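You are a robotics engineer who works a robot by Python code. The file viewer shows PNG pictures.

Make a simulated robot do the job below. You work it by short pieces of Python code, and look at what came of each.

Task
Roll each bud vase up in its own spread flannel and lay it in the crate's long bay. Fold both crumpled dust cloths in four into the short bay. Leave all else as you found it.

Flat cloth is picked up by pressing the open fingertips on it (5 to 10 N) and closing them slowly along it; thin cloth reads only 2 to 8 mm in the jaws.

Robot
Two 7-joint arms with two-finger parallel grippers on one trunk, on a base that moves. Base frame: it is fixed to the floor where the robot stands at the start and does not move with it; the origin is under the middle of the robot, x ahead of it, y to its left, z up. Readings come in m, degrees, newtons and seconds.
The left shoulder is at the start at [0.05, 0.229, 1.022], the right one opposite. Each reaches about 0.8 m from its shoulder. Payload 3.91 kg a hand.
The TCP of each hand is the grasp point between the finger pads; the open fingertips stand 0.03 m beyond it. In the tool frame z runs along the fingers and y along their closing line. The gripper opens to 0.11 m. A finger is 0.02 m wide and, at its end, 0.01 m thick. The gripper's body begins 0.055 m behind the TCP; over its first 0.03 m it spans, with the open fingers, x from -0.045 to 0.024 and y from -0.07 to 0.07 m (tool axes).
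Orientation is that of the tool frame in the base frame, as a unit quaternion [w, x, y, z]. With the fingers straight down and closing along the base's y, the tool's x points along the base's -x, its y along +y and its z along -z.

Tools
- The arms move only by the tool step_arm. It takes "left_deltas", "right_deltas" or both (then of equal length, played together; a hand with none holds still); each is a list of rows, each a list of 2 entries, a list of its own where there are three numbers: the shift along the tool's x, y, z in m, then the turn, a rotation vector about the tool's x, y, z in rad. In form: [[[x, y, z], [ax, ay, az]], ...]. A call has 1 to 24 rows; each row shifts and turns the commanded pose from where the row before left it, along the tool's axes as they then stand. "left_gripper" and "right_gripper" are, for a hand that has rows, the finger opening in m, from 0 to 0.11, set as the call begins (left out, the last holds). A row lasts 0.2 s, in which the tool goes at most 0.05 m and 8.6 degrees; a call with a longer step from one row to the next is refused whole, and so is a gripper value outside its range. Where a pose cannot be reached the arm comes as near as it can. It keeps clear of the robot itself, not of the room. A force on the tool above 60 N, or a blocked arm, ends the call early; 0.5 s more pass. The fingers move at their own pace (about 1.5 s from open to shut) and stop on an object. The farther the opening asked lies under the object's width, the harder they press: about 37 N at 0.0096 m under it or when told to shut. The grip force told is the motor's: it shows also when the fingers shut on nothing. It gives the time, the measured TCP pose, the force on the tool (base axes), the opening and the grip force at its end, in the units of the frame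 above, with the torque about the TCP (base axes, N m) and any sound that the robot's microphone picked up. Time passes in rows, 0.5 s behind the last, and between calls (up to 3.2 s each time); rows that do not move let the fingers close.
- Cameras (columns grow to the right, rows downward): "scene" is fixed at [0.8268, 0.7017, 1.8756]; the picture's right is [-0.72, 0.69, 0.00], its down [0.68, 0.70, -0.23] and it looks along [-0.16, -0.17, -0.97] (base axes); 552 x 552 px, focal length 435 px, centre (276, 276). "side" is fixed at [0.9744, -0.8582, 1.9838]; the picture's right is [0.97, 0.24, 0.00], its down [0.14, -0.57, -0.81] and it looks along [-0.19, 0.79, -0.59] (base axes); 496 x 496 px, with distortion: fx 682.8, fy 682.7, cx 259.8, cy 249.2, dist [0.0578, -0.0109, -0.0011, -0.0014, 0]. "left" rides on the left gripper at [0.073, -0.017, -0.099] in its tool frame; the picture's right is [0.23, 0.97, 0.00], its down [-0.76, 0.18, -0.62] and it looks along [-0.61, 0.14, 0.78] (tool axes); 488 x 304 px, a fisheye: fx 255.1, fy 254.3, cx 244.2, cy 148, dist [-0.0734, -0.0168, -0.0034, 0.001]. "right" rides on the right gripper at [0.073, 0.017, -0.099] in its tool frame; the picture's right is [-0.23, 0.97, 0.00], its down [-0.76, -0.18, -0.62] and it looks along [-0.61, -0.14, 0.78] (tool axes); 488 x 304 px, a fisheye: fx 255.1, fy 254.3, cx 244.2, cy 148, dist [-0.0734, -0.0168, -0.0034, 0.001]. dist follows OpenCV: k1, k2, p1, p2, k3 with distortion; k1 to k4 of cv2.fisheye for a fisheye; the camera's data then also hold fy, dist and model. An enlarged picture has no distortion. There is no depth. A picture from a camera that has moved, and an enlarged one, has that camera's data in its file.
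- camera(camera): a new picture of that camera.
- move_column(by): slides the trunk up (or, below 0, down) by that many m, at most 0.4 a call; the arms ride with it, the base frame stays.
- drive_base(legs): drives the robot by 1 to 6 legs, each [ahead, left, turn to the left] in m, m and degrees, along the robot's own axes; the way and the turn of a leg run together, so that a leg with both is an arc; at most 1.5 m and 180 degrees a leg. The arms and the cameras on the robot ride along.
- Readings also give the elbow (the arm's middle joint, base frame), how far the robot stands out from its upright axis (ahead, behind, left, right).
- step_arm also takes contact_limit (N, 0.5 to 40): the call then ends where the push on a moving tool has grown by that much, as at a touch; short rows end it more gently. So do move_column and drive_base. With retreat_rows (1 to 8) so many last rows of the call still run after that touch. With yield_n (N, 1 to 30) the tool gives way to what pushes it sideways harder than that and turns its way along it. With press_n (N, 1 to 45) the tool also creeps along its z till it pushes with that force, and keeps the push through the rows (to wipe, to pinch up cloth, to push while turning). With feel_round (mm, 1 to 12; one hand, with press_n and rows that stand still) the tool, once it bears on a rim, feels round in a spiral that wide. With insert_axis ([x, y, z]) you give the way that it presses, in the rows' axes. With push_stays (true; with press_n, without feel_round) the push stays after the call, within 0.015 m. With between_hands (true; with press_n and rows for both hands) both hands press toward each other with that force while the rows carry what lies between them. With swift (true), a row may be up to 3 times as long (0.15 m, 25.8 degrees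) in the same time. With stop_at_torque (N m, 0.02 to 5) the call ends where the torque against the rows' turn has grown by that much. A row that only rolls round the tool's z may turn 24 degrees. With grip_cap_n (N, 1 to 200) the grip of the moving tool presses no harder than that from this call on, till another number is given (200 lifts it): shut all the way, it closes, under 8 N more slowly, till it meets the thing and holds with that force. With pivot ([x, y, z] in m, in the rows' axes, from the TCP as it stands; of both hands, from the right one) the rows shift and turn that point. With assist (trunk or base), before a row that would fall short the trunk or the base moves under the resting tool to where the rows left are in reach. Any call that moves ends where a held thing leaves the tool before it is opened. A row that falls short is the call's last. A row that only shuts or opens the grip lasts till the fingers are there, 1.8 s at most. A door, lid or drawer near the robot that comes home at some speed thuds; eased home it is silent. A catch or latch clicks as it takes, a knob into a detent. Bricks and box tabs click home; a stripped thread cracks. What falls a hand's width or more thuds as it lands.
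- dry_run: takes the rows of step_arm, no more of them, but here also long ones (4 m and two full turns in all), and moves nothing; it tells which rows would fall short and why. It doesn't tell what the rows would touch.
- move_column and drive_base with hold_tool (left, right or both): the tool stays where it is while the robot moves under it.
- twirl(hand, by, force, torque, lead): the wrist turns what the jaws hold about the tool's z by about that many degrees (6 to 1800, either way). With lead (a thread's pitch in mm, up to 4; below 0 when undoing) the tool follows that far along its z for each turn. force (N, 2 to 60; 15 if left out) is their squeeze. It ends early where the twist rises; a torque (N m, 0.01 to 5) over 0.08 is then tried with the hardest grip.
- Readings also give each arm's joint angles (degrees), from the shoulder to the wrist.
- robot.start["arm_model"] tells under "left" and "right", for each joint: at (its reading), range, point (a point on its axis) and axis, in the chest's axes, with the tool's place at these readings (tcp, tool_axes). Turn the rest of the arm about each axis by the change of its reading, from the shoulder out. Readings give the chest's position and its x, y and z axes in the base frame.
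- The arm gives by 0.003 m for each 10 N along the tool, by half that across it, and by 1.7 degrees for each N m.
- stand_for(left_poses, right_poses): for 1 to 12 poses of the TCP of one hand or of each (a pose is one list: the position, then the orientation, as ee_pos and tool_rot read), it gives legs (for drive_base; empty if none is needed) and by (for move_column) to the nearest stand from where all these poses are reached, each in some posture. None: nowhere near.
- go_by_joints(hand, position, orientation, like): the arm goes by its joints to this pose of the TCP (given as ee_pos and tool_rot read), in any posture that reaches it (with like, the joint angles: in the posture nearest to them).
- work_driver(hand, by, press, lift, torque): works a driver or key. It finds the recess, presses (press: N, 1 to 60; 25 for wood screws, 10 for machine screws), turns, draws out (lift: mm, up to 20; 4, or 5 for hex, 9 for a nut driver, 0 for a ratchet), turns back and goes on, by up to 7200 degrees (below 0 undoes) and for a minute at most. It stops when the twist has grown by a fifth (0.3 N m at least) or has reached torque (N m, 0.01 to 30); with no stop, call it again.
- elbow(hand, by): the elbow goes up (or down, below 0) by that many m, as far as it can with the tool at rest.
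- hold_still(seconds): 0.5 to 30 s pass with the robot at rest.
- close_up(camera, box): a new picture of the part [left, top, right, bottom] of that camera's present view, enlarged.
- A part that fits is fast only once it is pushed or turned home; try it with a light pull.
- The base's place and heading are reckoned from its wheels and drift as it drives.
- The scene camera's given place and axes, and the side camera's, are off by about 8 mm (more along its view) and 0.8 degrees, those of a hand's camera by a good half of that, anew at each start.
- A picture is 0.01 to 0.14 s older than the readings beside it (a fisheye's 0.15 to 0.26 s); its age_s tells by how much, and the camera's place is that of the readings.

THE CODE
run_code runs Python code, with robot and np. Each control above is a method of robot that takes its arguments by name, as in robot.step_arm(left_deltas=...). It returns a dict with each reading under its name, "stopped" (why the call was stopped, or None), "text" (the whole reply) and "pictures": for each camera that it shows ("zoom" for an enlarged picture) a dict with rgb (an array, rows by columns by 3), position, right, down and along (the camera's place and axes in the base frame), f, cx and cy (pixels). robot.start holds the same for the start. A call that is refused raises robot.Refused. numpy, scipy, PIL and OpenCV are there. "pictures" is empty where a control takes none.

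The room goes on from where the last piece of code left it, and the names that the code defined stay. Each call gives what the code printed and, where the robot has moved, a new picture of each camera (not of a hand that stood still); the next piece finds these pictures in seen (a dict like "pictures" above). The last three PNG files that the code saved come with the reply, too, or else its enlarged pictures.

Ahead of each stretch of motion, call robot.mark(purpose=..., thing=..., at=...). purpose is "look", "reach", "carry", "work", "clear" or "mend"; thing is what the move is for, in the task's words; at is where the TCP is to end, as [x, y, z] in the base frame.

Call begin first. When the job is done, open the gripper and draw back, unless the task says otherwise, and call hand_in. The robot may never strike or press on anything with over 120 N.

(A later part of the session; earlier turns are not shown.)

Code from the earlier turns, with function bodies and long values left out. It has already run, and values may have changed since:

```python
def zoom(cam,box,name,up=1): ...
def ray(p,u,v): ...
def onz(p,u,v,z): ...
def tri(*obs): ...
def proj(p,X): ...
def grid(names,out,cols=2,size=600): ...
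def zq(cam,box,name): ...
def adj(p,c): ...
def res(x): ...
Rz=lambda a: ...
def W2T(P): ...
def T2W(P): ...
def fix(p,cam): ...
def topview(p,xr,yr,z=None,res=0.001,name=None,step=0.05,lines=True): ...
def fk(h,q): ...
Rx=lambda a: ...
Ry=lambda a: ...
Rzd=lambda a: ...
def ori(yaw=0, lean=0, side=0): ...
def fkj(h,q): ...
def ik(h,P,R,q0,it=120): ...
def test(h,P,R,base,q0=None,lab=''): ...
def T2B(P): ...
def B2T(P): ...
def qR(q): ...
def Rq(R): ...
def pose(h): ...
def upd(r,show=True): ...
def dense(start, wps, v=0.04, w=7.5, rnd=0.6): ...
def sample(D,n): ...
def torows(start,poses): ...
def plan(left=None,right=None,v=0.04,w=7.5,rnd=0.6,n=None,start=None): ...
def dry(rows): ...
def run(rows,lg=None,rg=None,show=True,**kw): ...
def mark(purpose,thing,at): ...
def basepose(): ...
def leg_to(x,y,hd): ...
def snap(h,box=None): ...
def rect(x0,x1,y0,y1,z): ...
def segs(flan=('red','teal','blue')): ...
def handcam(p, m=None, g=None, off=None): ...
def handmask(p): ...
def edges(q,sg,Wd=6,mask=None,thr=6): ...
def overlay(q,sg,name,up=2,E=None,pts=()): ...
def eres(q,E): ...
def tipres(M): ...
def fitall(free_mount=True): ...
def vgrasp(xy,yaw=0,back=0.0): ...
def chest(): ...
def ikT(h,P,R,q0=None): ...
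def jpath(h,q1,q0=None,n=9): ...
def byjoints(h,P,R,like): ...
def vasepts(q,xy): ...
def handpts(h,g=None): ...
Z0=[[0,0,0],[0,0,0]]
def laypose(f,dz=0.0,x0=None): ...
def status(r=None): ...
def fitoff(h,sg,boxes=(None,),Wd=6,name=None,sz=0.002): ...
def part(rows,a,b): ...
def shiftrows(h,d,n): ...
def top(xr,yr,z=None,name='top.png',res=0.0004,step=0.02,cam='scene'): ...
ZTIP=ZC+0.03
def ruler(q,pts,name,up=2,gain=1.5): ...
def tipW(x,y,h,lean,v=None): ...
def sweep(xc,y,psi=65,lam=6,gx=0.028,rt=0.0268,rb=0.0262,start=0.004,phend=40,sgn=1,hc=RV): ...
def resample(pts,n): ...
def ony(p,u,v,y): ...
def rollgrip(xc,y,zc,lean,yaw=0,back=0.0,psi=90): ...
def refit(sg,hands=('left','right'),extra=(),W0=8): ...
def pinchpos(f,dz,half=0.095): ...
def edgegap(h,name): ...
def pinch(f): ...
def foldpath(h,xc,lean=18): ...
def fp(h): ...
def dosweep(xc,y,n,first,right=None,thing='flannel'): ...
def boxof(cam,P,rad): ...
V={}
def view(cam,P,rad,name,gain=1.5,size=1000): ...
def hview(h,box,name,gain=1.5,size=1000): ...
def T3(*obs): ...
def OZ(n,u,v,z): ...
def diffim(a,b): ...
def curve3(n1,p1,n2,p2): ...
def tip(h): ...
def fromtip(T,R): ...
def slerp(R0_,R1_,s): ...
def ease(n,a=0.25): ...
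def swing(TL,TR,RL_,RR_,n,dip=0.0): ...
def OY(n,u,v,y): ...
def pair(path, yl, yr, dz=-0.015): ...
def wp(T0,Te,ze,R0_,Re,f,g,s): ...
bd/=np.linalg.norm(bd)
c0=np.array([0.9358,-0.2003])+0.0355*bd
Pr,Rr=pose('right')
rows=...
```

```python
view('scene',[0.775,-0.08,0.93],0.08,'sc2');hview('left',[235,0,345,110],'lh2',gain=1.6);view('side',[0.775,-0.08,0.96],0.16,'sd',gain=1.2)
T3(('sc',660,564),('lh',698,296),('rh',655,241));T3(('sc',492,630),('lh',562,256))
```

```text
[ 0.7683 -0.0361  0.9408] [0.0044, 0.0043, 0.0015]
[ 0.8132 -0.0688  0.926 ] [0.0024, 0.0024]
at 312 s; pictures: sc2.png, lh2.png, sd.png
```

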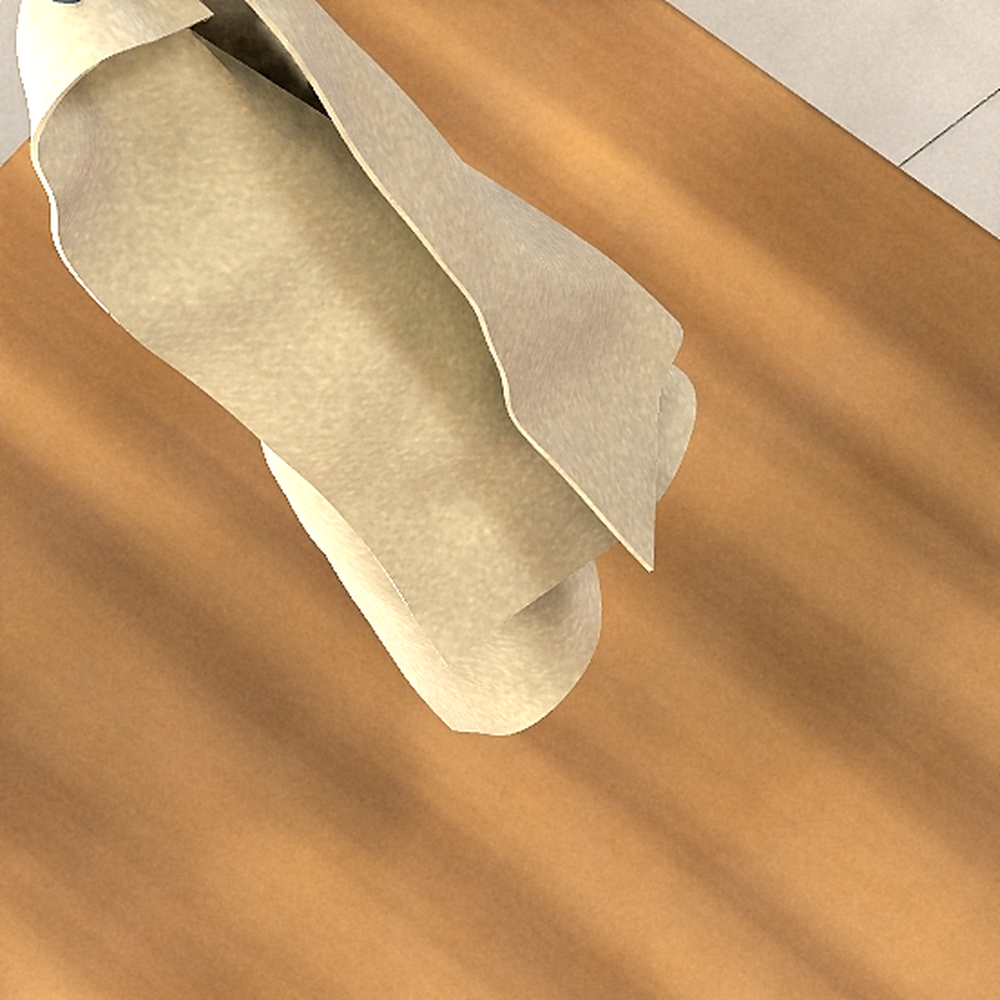

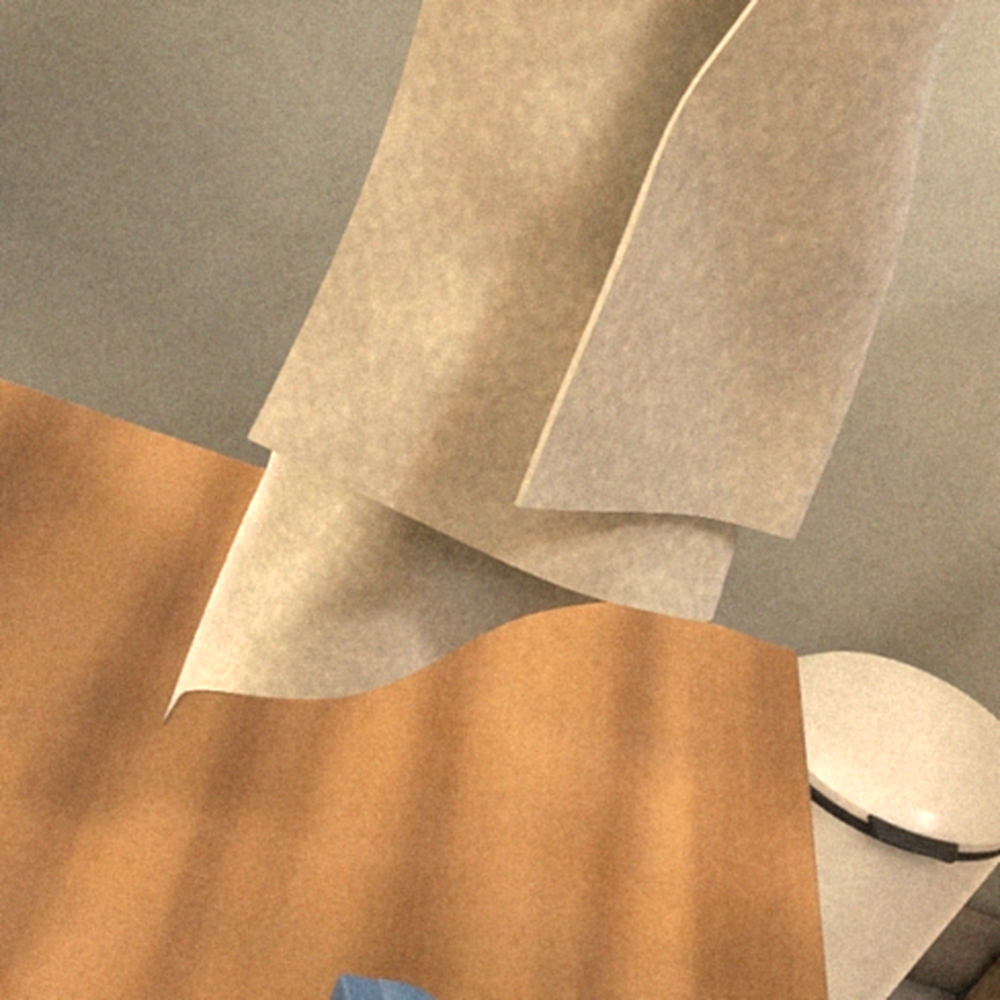

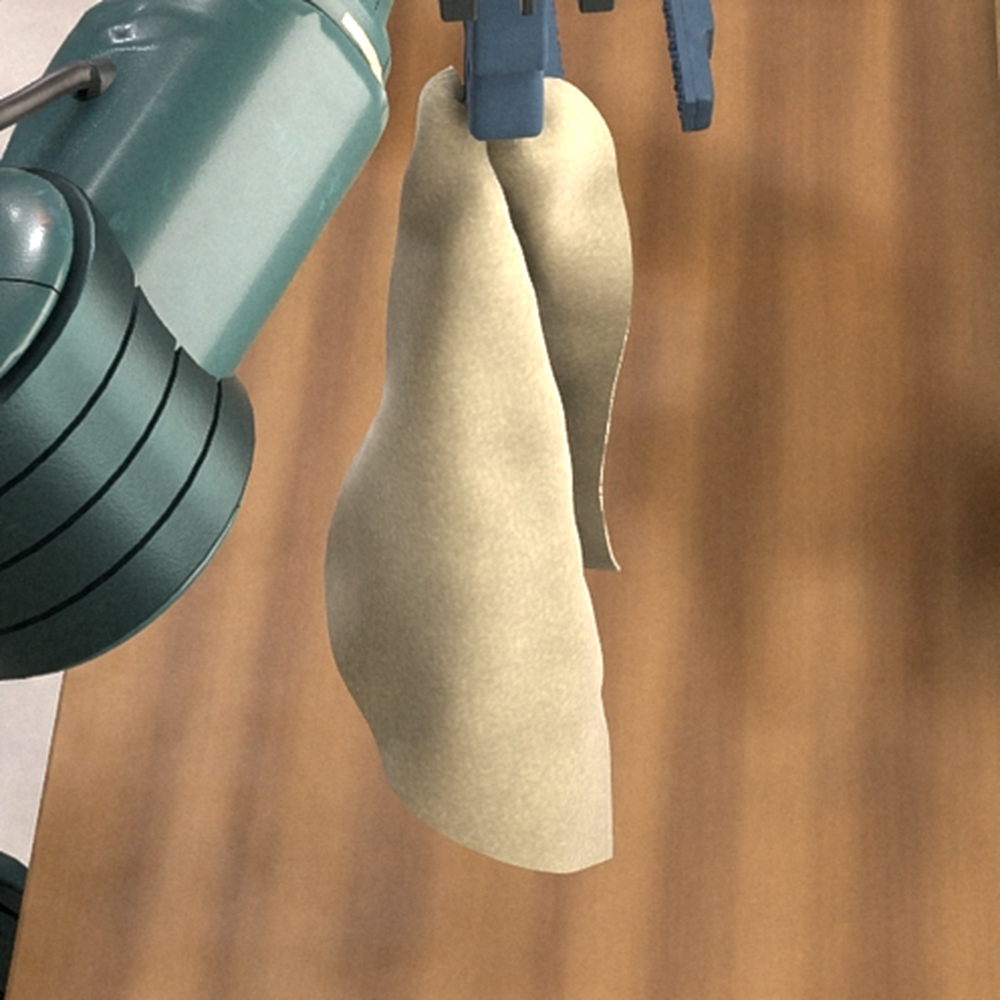

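```python
D=T3(('sc2',450,668),('sd',620,570));T3(('sc2',450,668),('lh2',250,438));T3(('sd',620,570),('lh2',250,438))
print('side edge');e2=curve3('sc2',[(450,668),(410,605),(360,540),(300,472),(262,440),(200,385),(120,325),(60,255),(35,160)],'sd',[(620,570),(607,535),(601,480),(610,410),(628,320),(633,260),(620,180),(605,120)])
print('bottom edge');e1=curve3('lh2',[(250,438),(300,465),(370,500),(450,538),(540,580),(620,605),(712,620)],'sc2',[(450,668),(510,620),(560,585),(615,545),(660,500),(685,450),(696,400)])
print('back layer edge');e3=curve3('sc2',[(452,729),(400,660),(330,560),(270,470)],'lh2',[(164,720),(182,680),(225,570),(272,452)])
T3(('sc2',452,729),('lh2',164,720));T3(('sc2',452,729),('sd',612,857))
print(tip('right'))
```

```text
[ 0.811  -0.0683  0.92  ] [0.0007, 0.0007]
[ 0.8125 -0.0637  0.9266] [0.0014, 0.0014]
[ 0.8129 -0.0708  0.9229] [0.0012, 0.0012]
side edge
[ 0.811 -0.067  0.922] [0.0, 0.0]
[ 0.807 -0.071  0.942] [0.0, 0.0]
[ 0.805 -0.074  0.966] [0.0, 0.0]
[ 0.811 -0.042  1.042] [0.0, 0.0]
[ 0.811 -0.049  1.047] [0.0001, 0.0001]
[ 0.811 -0.059  1.058] [0.0, 0.0]
[ 0.812 -0.074  1.066] [0.0001, 0.0001]
[ 0.811 -0.079  1.084] [0.0, 0.0]
[ 0.804 -0.072  1.116] [0.0001, 0.0001]
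bottom edge
[ 0.812 -0.064  0.927] [0.0014, 0.0014]
[ 0.805 -0.064  0.925] [0.0001, 0.0001]
[ 0.792 -0.063  0.924] [0.0, 0.0]
[ 0.778 -0.059  0.924] [0.0001, 0.0001]
[ 0.762 -0.057  0.923] [0.0, 0.0]
[ 0.748 -0.057  0.924] [0.0001, 0.0001]
[ 0.731 -0.065  0.922] [0.0, 0.0]
back layer edge
[ 0.815 -0.097  0.859] [0.0, 0.0]
[ 0.812 -0.098  0.89 ] [0.0, 0.0]
[ 0.808 -0.122  0.898] [0.0036, 0.0036]
[ 0.804 -0.158  0.883] [0.0094, 0.0094]
[ 0.8147 -0.1065  0.843 ] [0.0017, 0.0017]
[ 0.8123 -0.1128  0.8341] [0.0002, 0.0002]
[ 0.7715 -0.0893  1.1312]
at 312 s; pictures: none, as the robot has not moved
```

```python
Pr,Rr=pose('right');D=np.array([0.811,-0.068,0.921])
PH2=np.array([0.81,-0.07,Pr[2]])
Dp=PH2+Rzd(96)@(D-Pr);RL=ori(90,0,82)
PL=Dp+0.012*RL[:,0]-0.068*RL[:,2]
print(Dp,PL)
mark('reach','second corner of the beige dust cloth',Dp+0.012*RL[:,0]-0.008*RL[:,2])
rows=plan(right=[(PH2,ori(106))],left=[(PL,RL)],w=5.5)
dry(rows)
run(rows,lg=0.03)
```

```text
[ 0.7848 -0.0329  0.921 ] [0.7848 0.0328 0.9423]
rows 20
every row is in reach
t=316.7 stopped=None
  l [0.7848 0.0322 0.9427] z [ 0.   -0.99 -0.14] x [-0.   -0.14  0.99] gap 0.0298 grip 0 F [-0.6  1.6 -0.3] q [ 39  55 -59 104 145 -46  90] elb [0.56 0.42 1.01]
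  r [ 0.8099 -0.0699  1.1615] z [-0. -0. -1.] x [ 0.28 -0.96  0.  ] gap 0.0022 grip 21 F [1.7 0.7 0. ] q [ 115   13  -86   82  114 -102  -34] elb [ 0.7  -0.34  1.28]
at 317 s; pictures: scene, right, left, side
```

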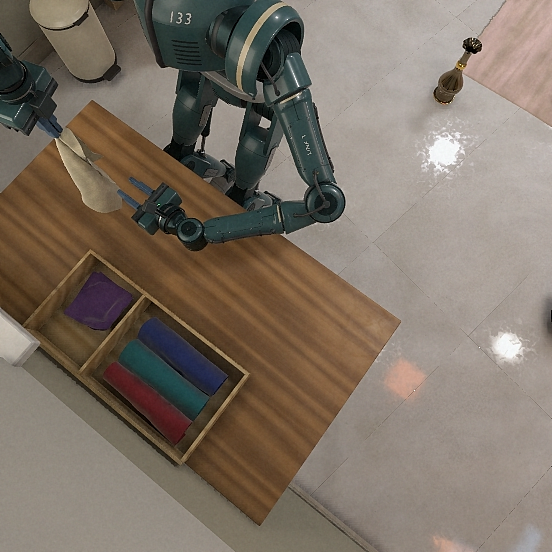

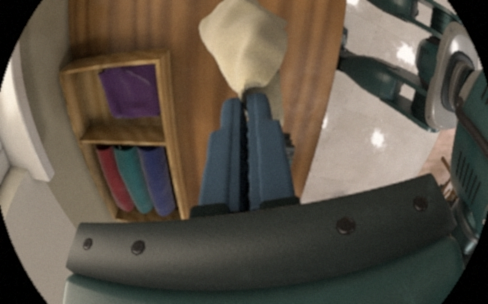

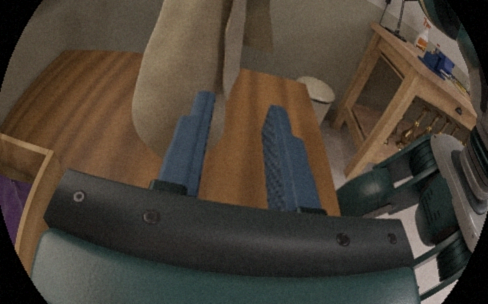

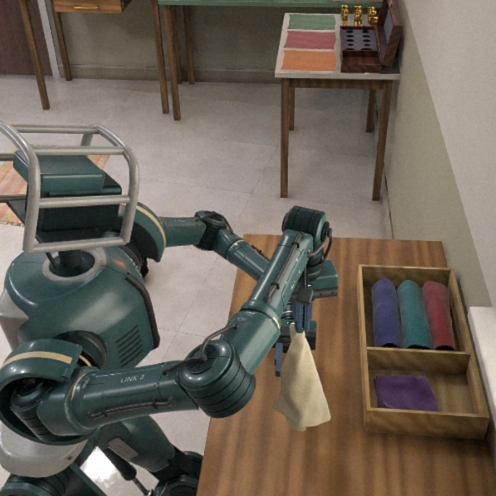

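```python
hview('left',[170,10,330,170],'lh',gain=1.5)
view('scene',Dp,0.07,'sc2');view('side',Dp,0.09,'sd2',gain=1.2)
```

```text
at 317 s; pictures: lh.png, sc2.png, sd2.png
```

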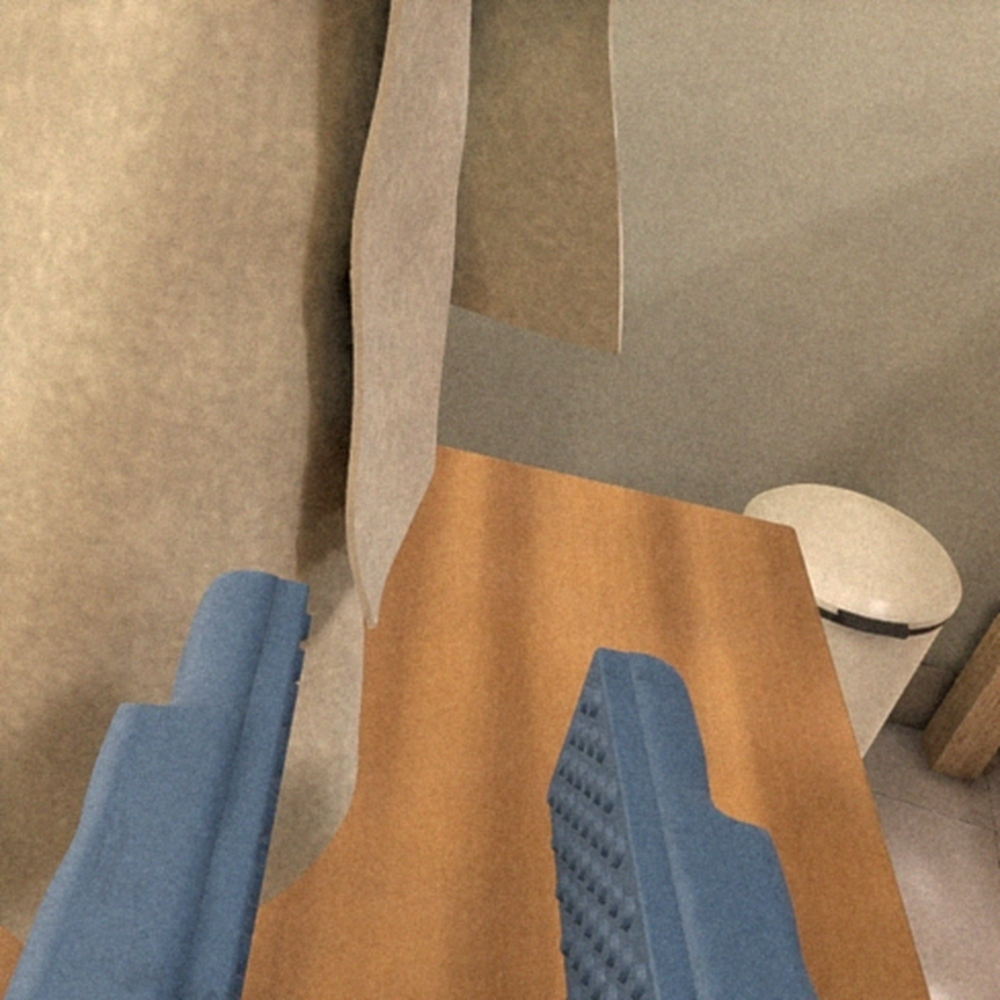

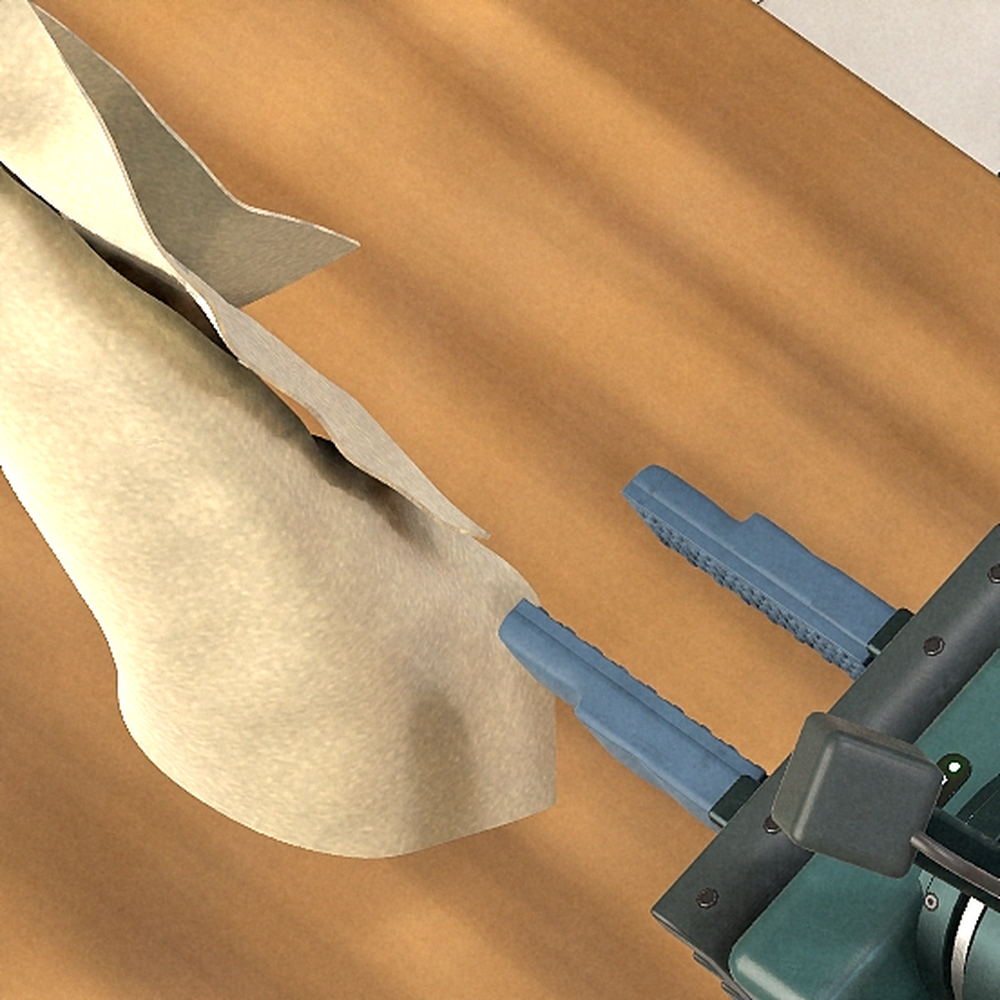

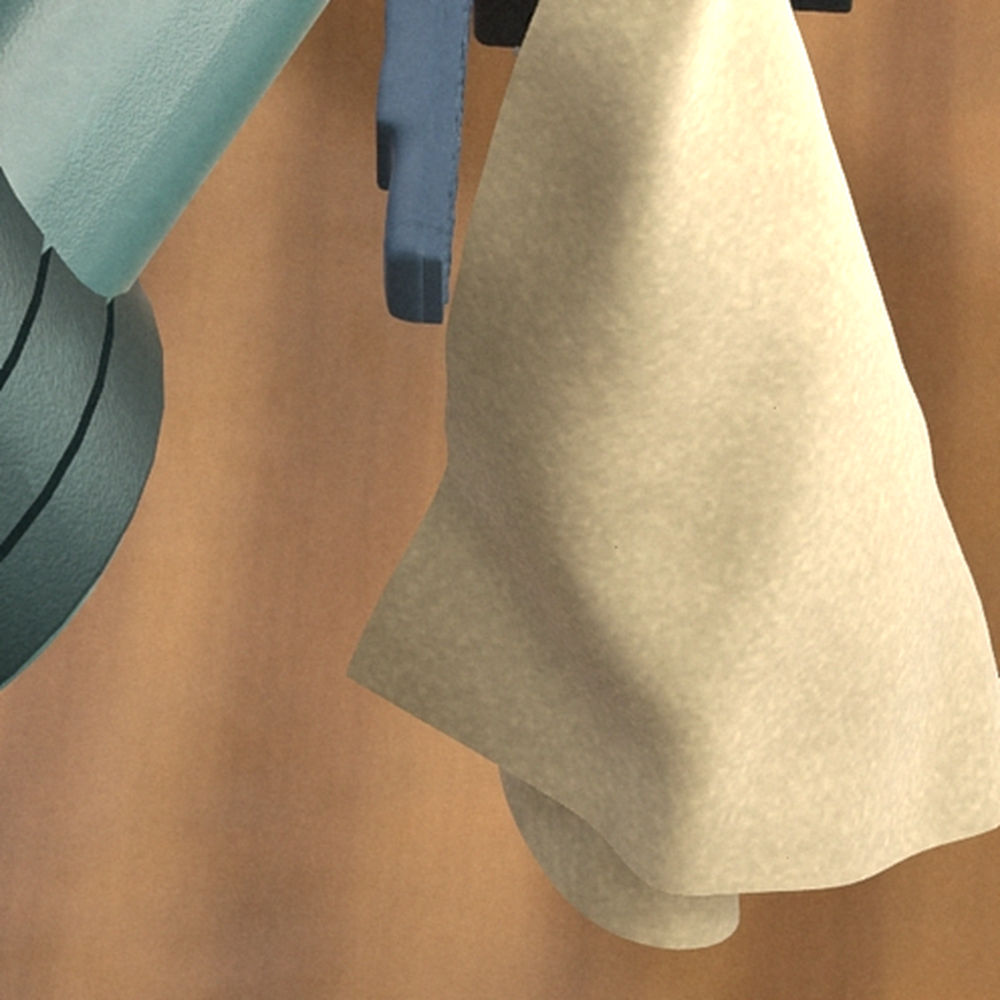

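```python
status()
old={k:V[k] for k in('sc2','lh')}
hview('left',[170,10,330,170],'lh',gain=1.5);view('scene',Dp,0.07,'sc2')
for k in old: print(k,diffim(old[k],V[k]))
Pl,Rl=pose('left')
o={'sc2':[(488,538),(524,598),(622,490)],'lh':[(372,628),(308,585),(600,648)]}
pts=[]
for i in range(3):
    X,e=tri(*[(V[n],o[n][i][0]*V[n]['k'],o[n][i][1]*V[n]['k']) for n in('sc2','lh')]);pts.append((Rl.T@(W2T(X)-Pl),max(e)))
off=(pts[1][0]+pts[2][0])/2-[0.01,0,0.03]
print('D',np.round(pts[0][0],4),pts[0][1],'tip off',np.round(off,4),'D corr',np.round(pts[0][0]-off,4))
print('predicted',Rl.T@(Dp-Pl))
```

```text
t=316.7 stopped=None
  l [0.7848 0.0322 0.9427] z [ 0.   -0.99 -0.14] x [-0.   -0.14  0.99] gap 0.0298 grip 0 F [-0.6  1.6 -0.3] q [ 39  55 -59 104 145 -46  90] elb [0.56 0.42 1.01]
  r [ 0.8099 -0.0699  1.1615] z [-0. -0. -1.] x [ 0.28 -0.96  0.  ] gap 0.0022 grip 21 F [1.7 0.7 0. ] q [ 115   13  -86   82  114 -102  -34] elb [ 0.7  -0.34  1.28]
sc2 4.633262893759394
lh 26.982740270496492
D [-0.0074 -0.009   0.06  ] 0.0009 tip off [ 0.0039 -0.0024 -0.0045] D corr [-0.0114 -0.0066  0.0645]
predicted [-0.0125  0.0002  0.0674]
at 317 s; pictures: lh.png, sc2.png
```

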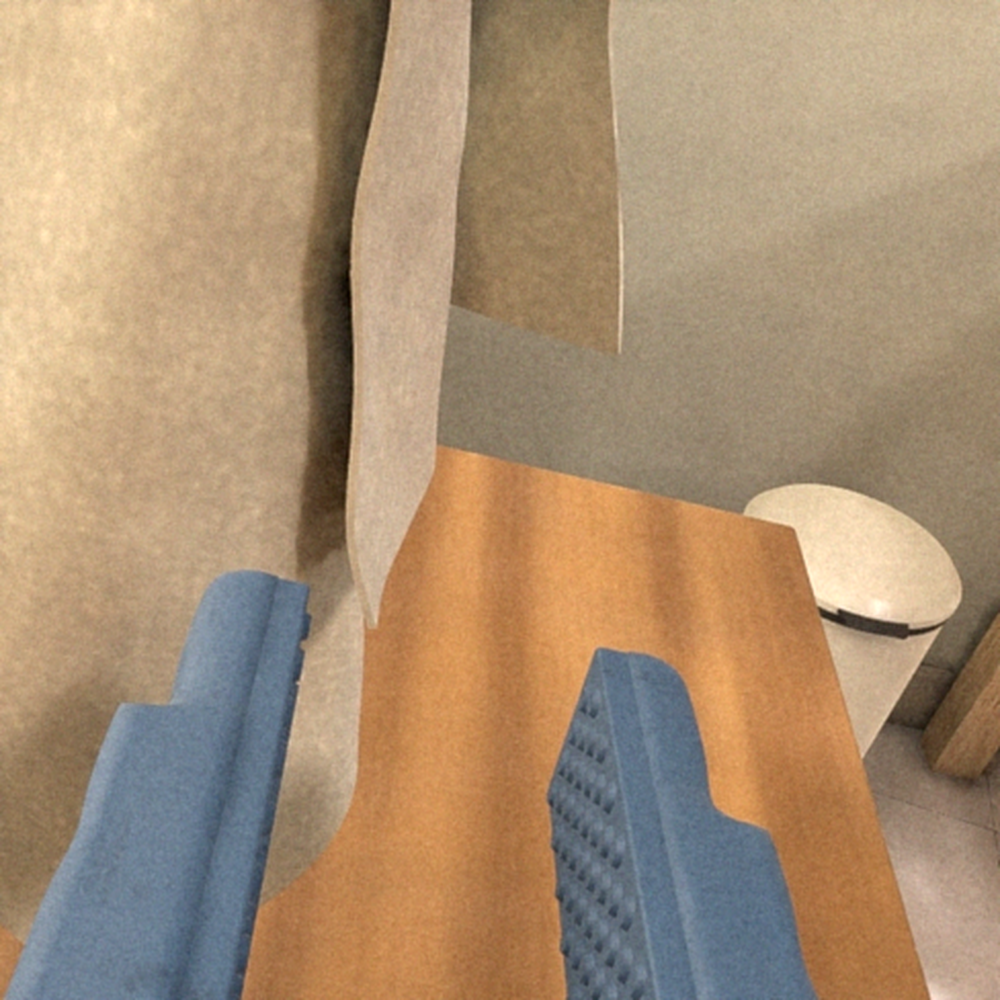

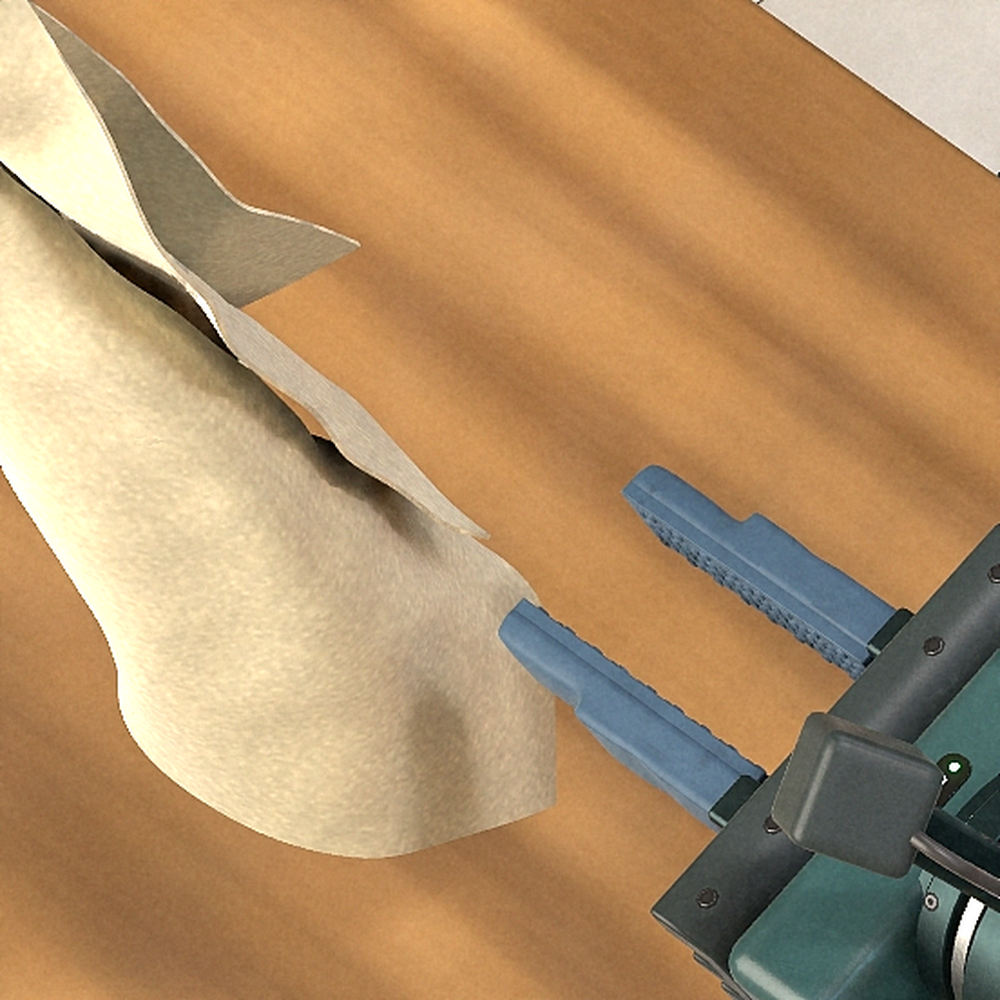

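```python
Pg=Pl+Rl@np.array([0.001,-0.006,0.056])
mark('reach','second corner of the beige dust cloth',Pg)
rows=plan(left=[(Pl+Rl@np.array([0.001,-0.006,0.02]),Rl),(Pg,Rl)],v=0.011)
run(rows,lg=0.022)
hview('left',[180,40,320,180],'lh',gain=1.5);view('scene',Dp,0.06,'sc2')
```

```text
t=318.7 stopped=None
  l [ 0.7901 -0.0233  0.9359] z [ 0.   -0.99 -0.14] x [ 0.   -0.14  0.99] gap 0.0237 grip 0 F [-0.8  1.7 -0.3] q [ 42  47 -63 103 139 -40  95] elb [0.58 0.39 0.99]
  r [ 0.8101 -0.0699  1.1613] z [-0. -0. -1.] x [ 0.28 -0.96  0.  ] gap 0.0022 grip 22 F [ 1.9  0.9 -0.3] q [ 115   13  -86   82  114 -102  -34] elb [ 0.7  -0.34  1.28]
at 319 s; pictures: scene, left, side, lh.png, sc2.png
```

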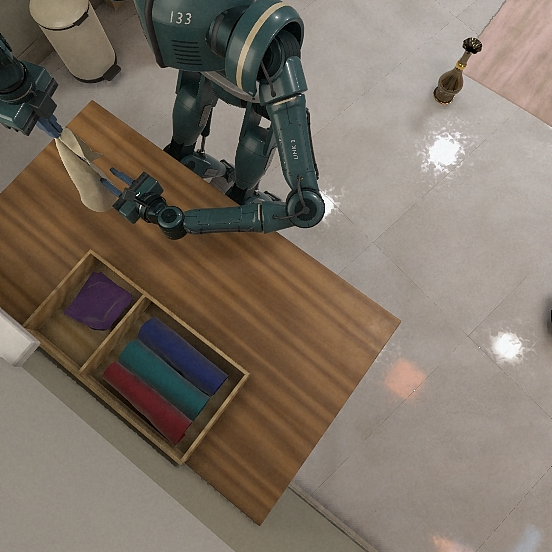

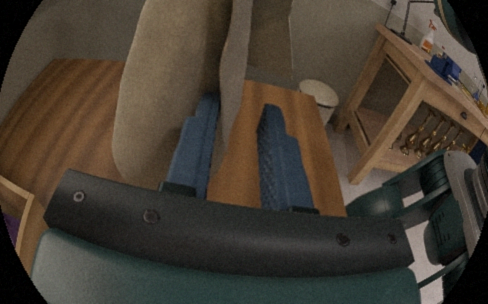

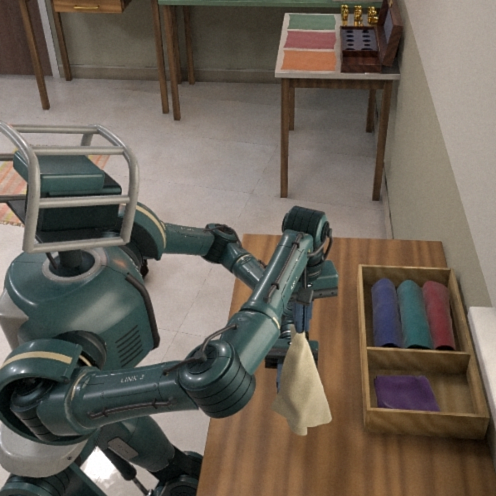

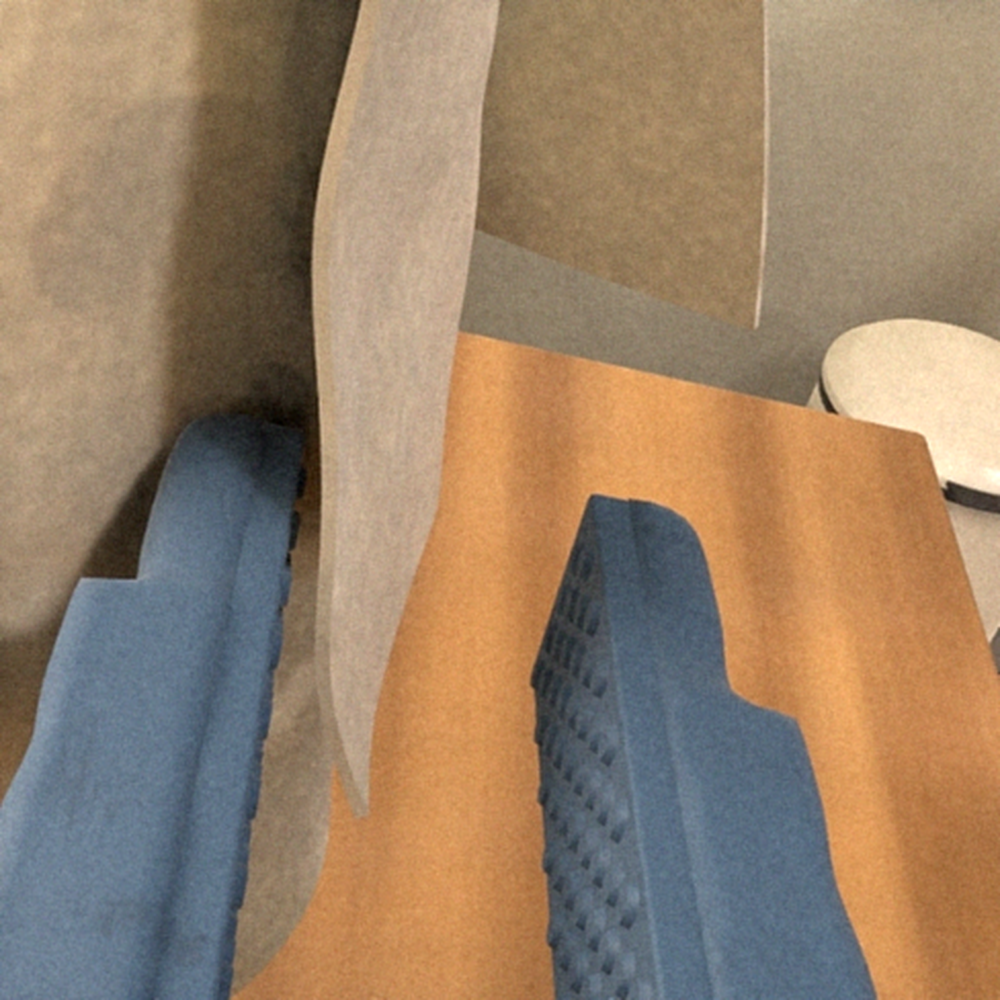

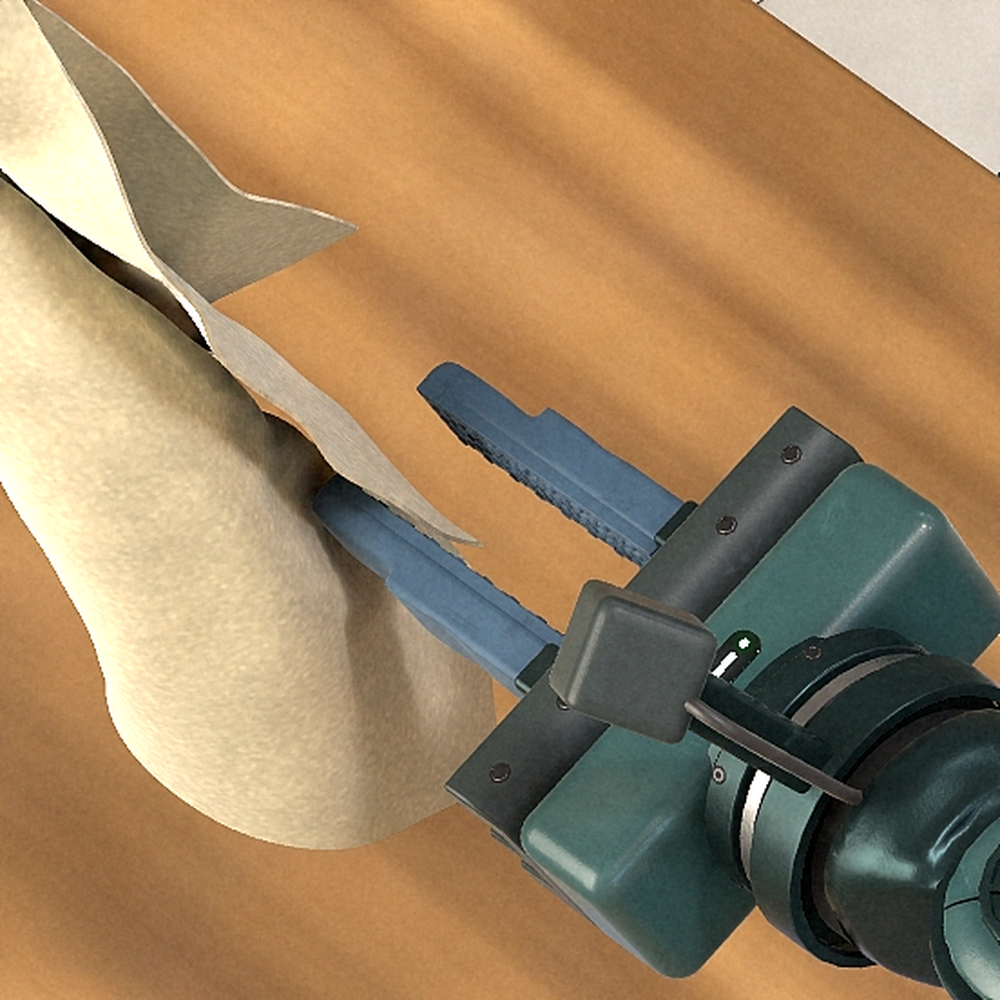

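```python
Pl,Rl=pose('left')
o={'sc2':[(480,544),(337,474),(417,388)],'lh':[(360,818),(303,428),(591,495)]}
pts=[]
for i in range(3):
    X,e=tri(*[(V[n],o[n][i][0]*V[n]['k'],o[n][i][1]*V[n]['k']) for n in('sc2','lh')]);pts.append((Rl.T@(W2T(X)-Pl),max(e)))
off=(pts[1][0]+pts[2][0])/2-[0.01,0,0.03]
print('D corr',np.round(pts[0][0]-off,4))
run({'left':[Z0]*3},lg=0.0,grip_cap_n=25)
hview('left',[180,40,320,180],'lh',gain=1.5);view('scene',Dp,0.06,'sc2')
print(np.linalg.norm(tip('left')-tip('right')))
```

```text
D corr [-0.0107 -0.0033  0.0071]
t=320.8 stopped=None
  l [ 0.7901 -0.0233  0.936 ] z [ 0.   -0.99 -0.14] x [ 0.   -0.14  0.99] gap 0.0019 grip 22 F [-0.6  1.4 -0.4] q [ 42  47 -63 103 139 -40  95] elb [0.58 0.39 0.99]
  r [ 0.8101 -0.0699  1.1613] z [-0. -0. -1.] x [ 0.28 -0.96  0.  ] gap 0.0022 grip 22 F [ 2.   0.8 -0.3] q [ 115   13  -86   82  114 -102  -34] elb [ 0.7  -0.34  1.28]
0.20118726092155634
at 321 s; pictures: scene, left, side, lh.png, sc2.png
```

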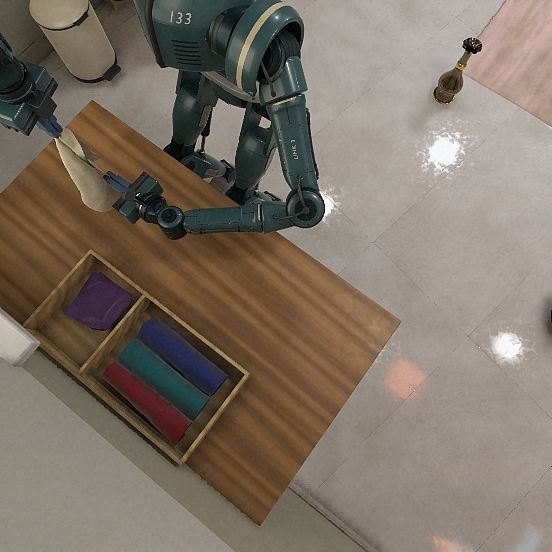

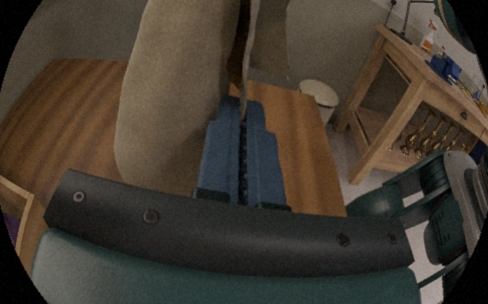

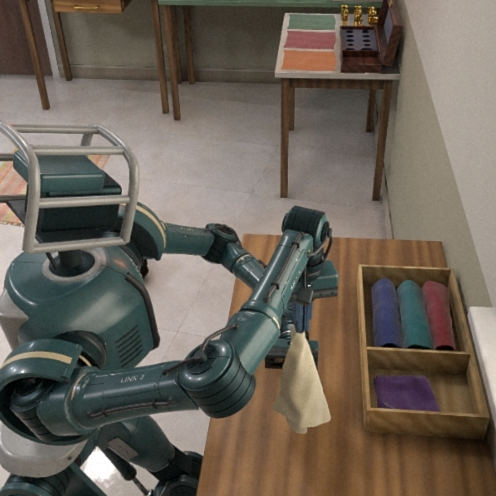

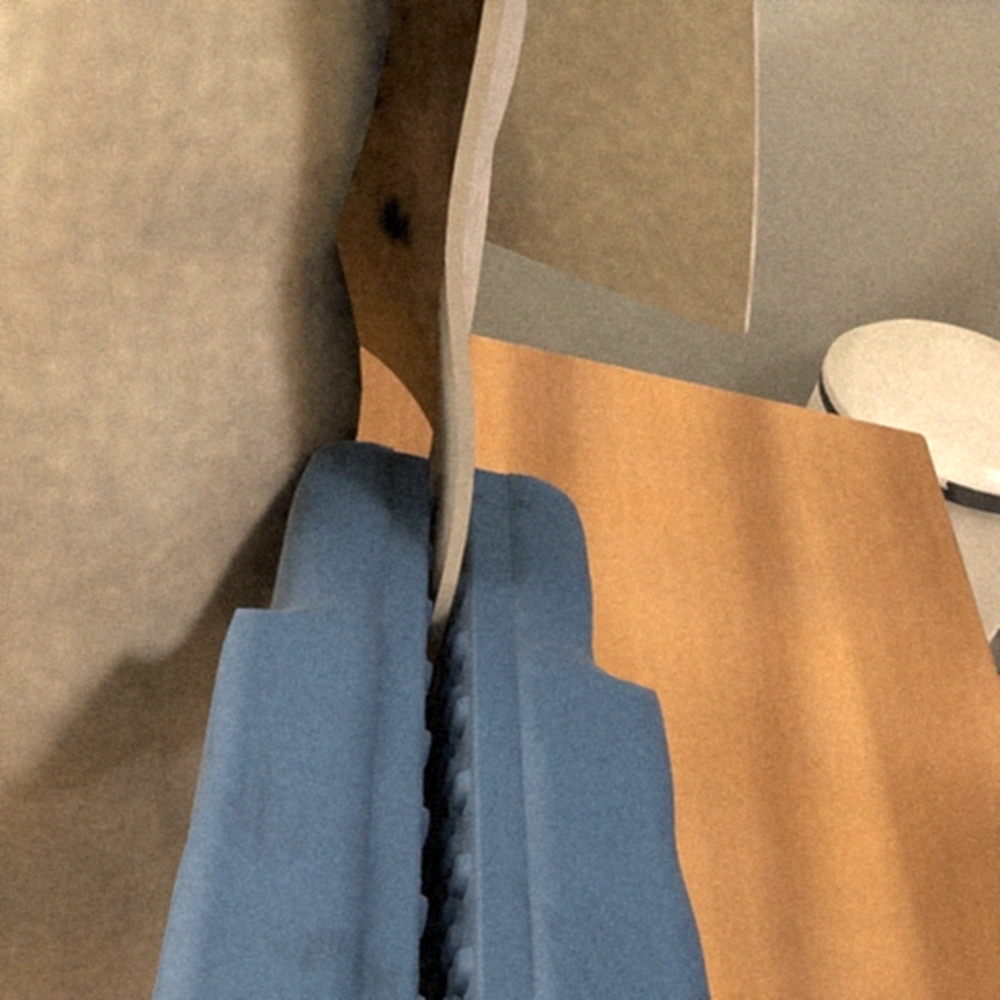

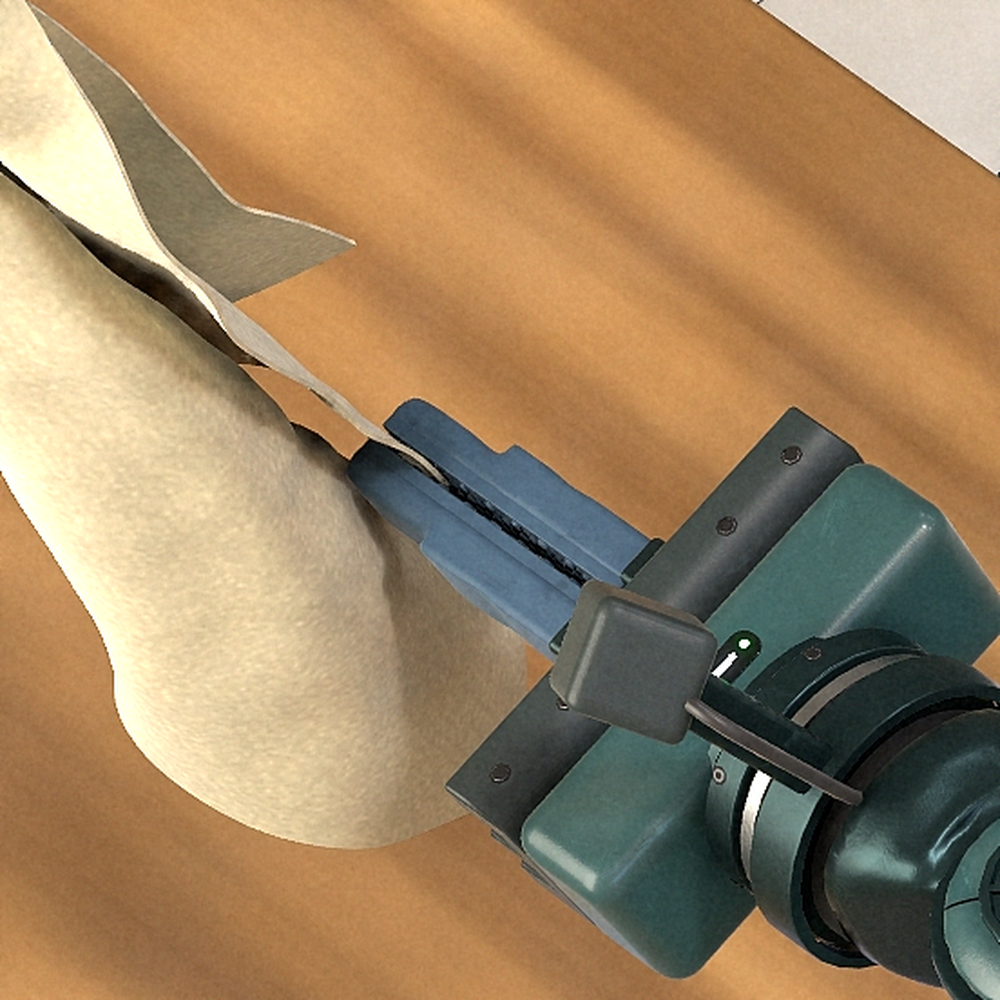

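```python
RL0,RR0=ori(90,0,0),ori(90,0,-33)
rows=swing([0.768,0.105,1.050],[0.768,-0.094,1.030],RL0,RR0,18,dip=0.008)
r=dry(rows)
if 'every row' in r['text']:
    mark('work','beige dust cloth',fromtip([0.768,0.105,1.050],RL0)[0])
    run(rows)
    view('scene',[0.77,0.0,0.93],0.18,'sc',gain=1.3);view('side',[0.77,0.0,0.93],0.2,'sd',gain=1.2);hview('left',[130,0,360,230],'lh')
```

```text
rows 18
every row is in reach
t=324.7 stopped=None
  l [0.7685 0.1055 1.0799] z [-0. -0. -1.] x [ 0. -1.  0.] gap 0.0019 grip 22 F [ 0.2 -0.  -0.1] q [ 104   45  -84  113  106 -101  160] elb [0.65 0.38 1.21]
  r [ 0.7677 -0.1098  1.0544] z [ 0.    0.54 -0.84] x [ 0.   -0.84 -0.54] gap 0.0022 grip 22 F [ 1.   1.1 -0.2] q [ 95  44 -83 116 108 -66 -18] elb [ 0.66 -0.49  1.17]
at 325 s; pictures: scene, right, left, side, sc.png, sd.png, lh.png
```

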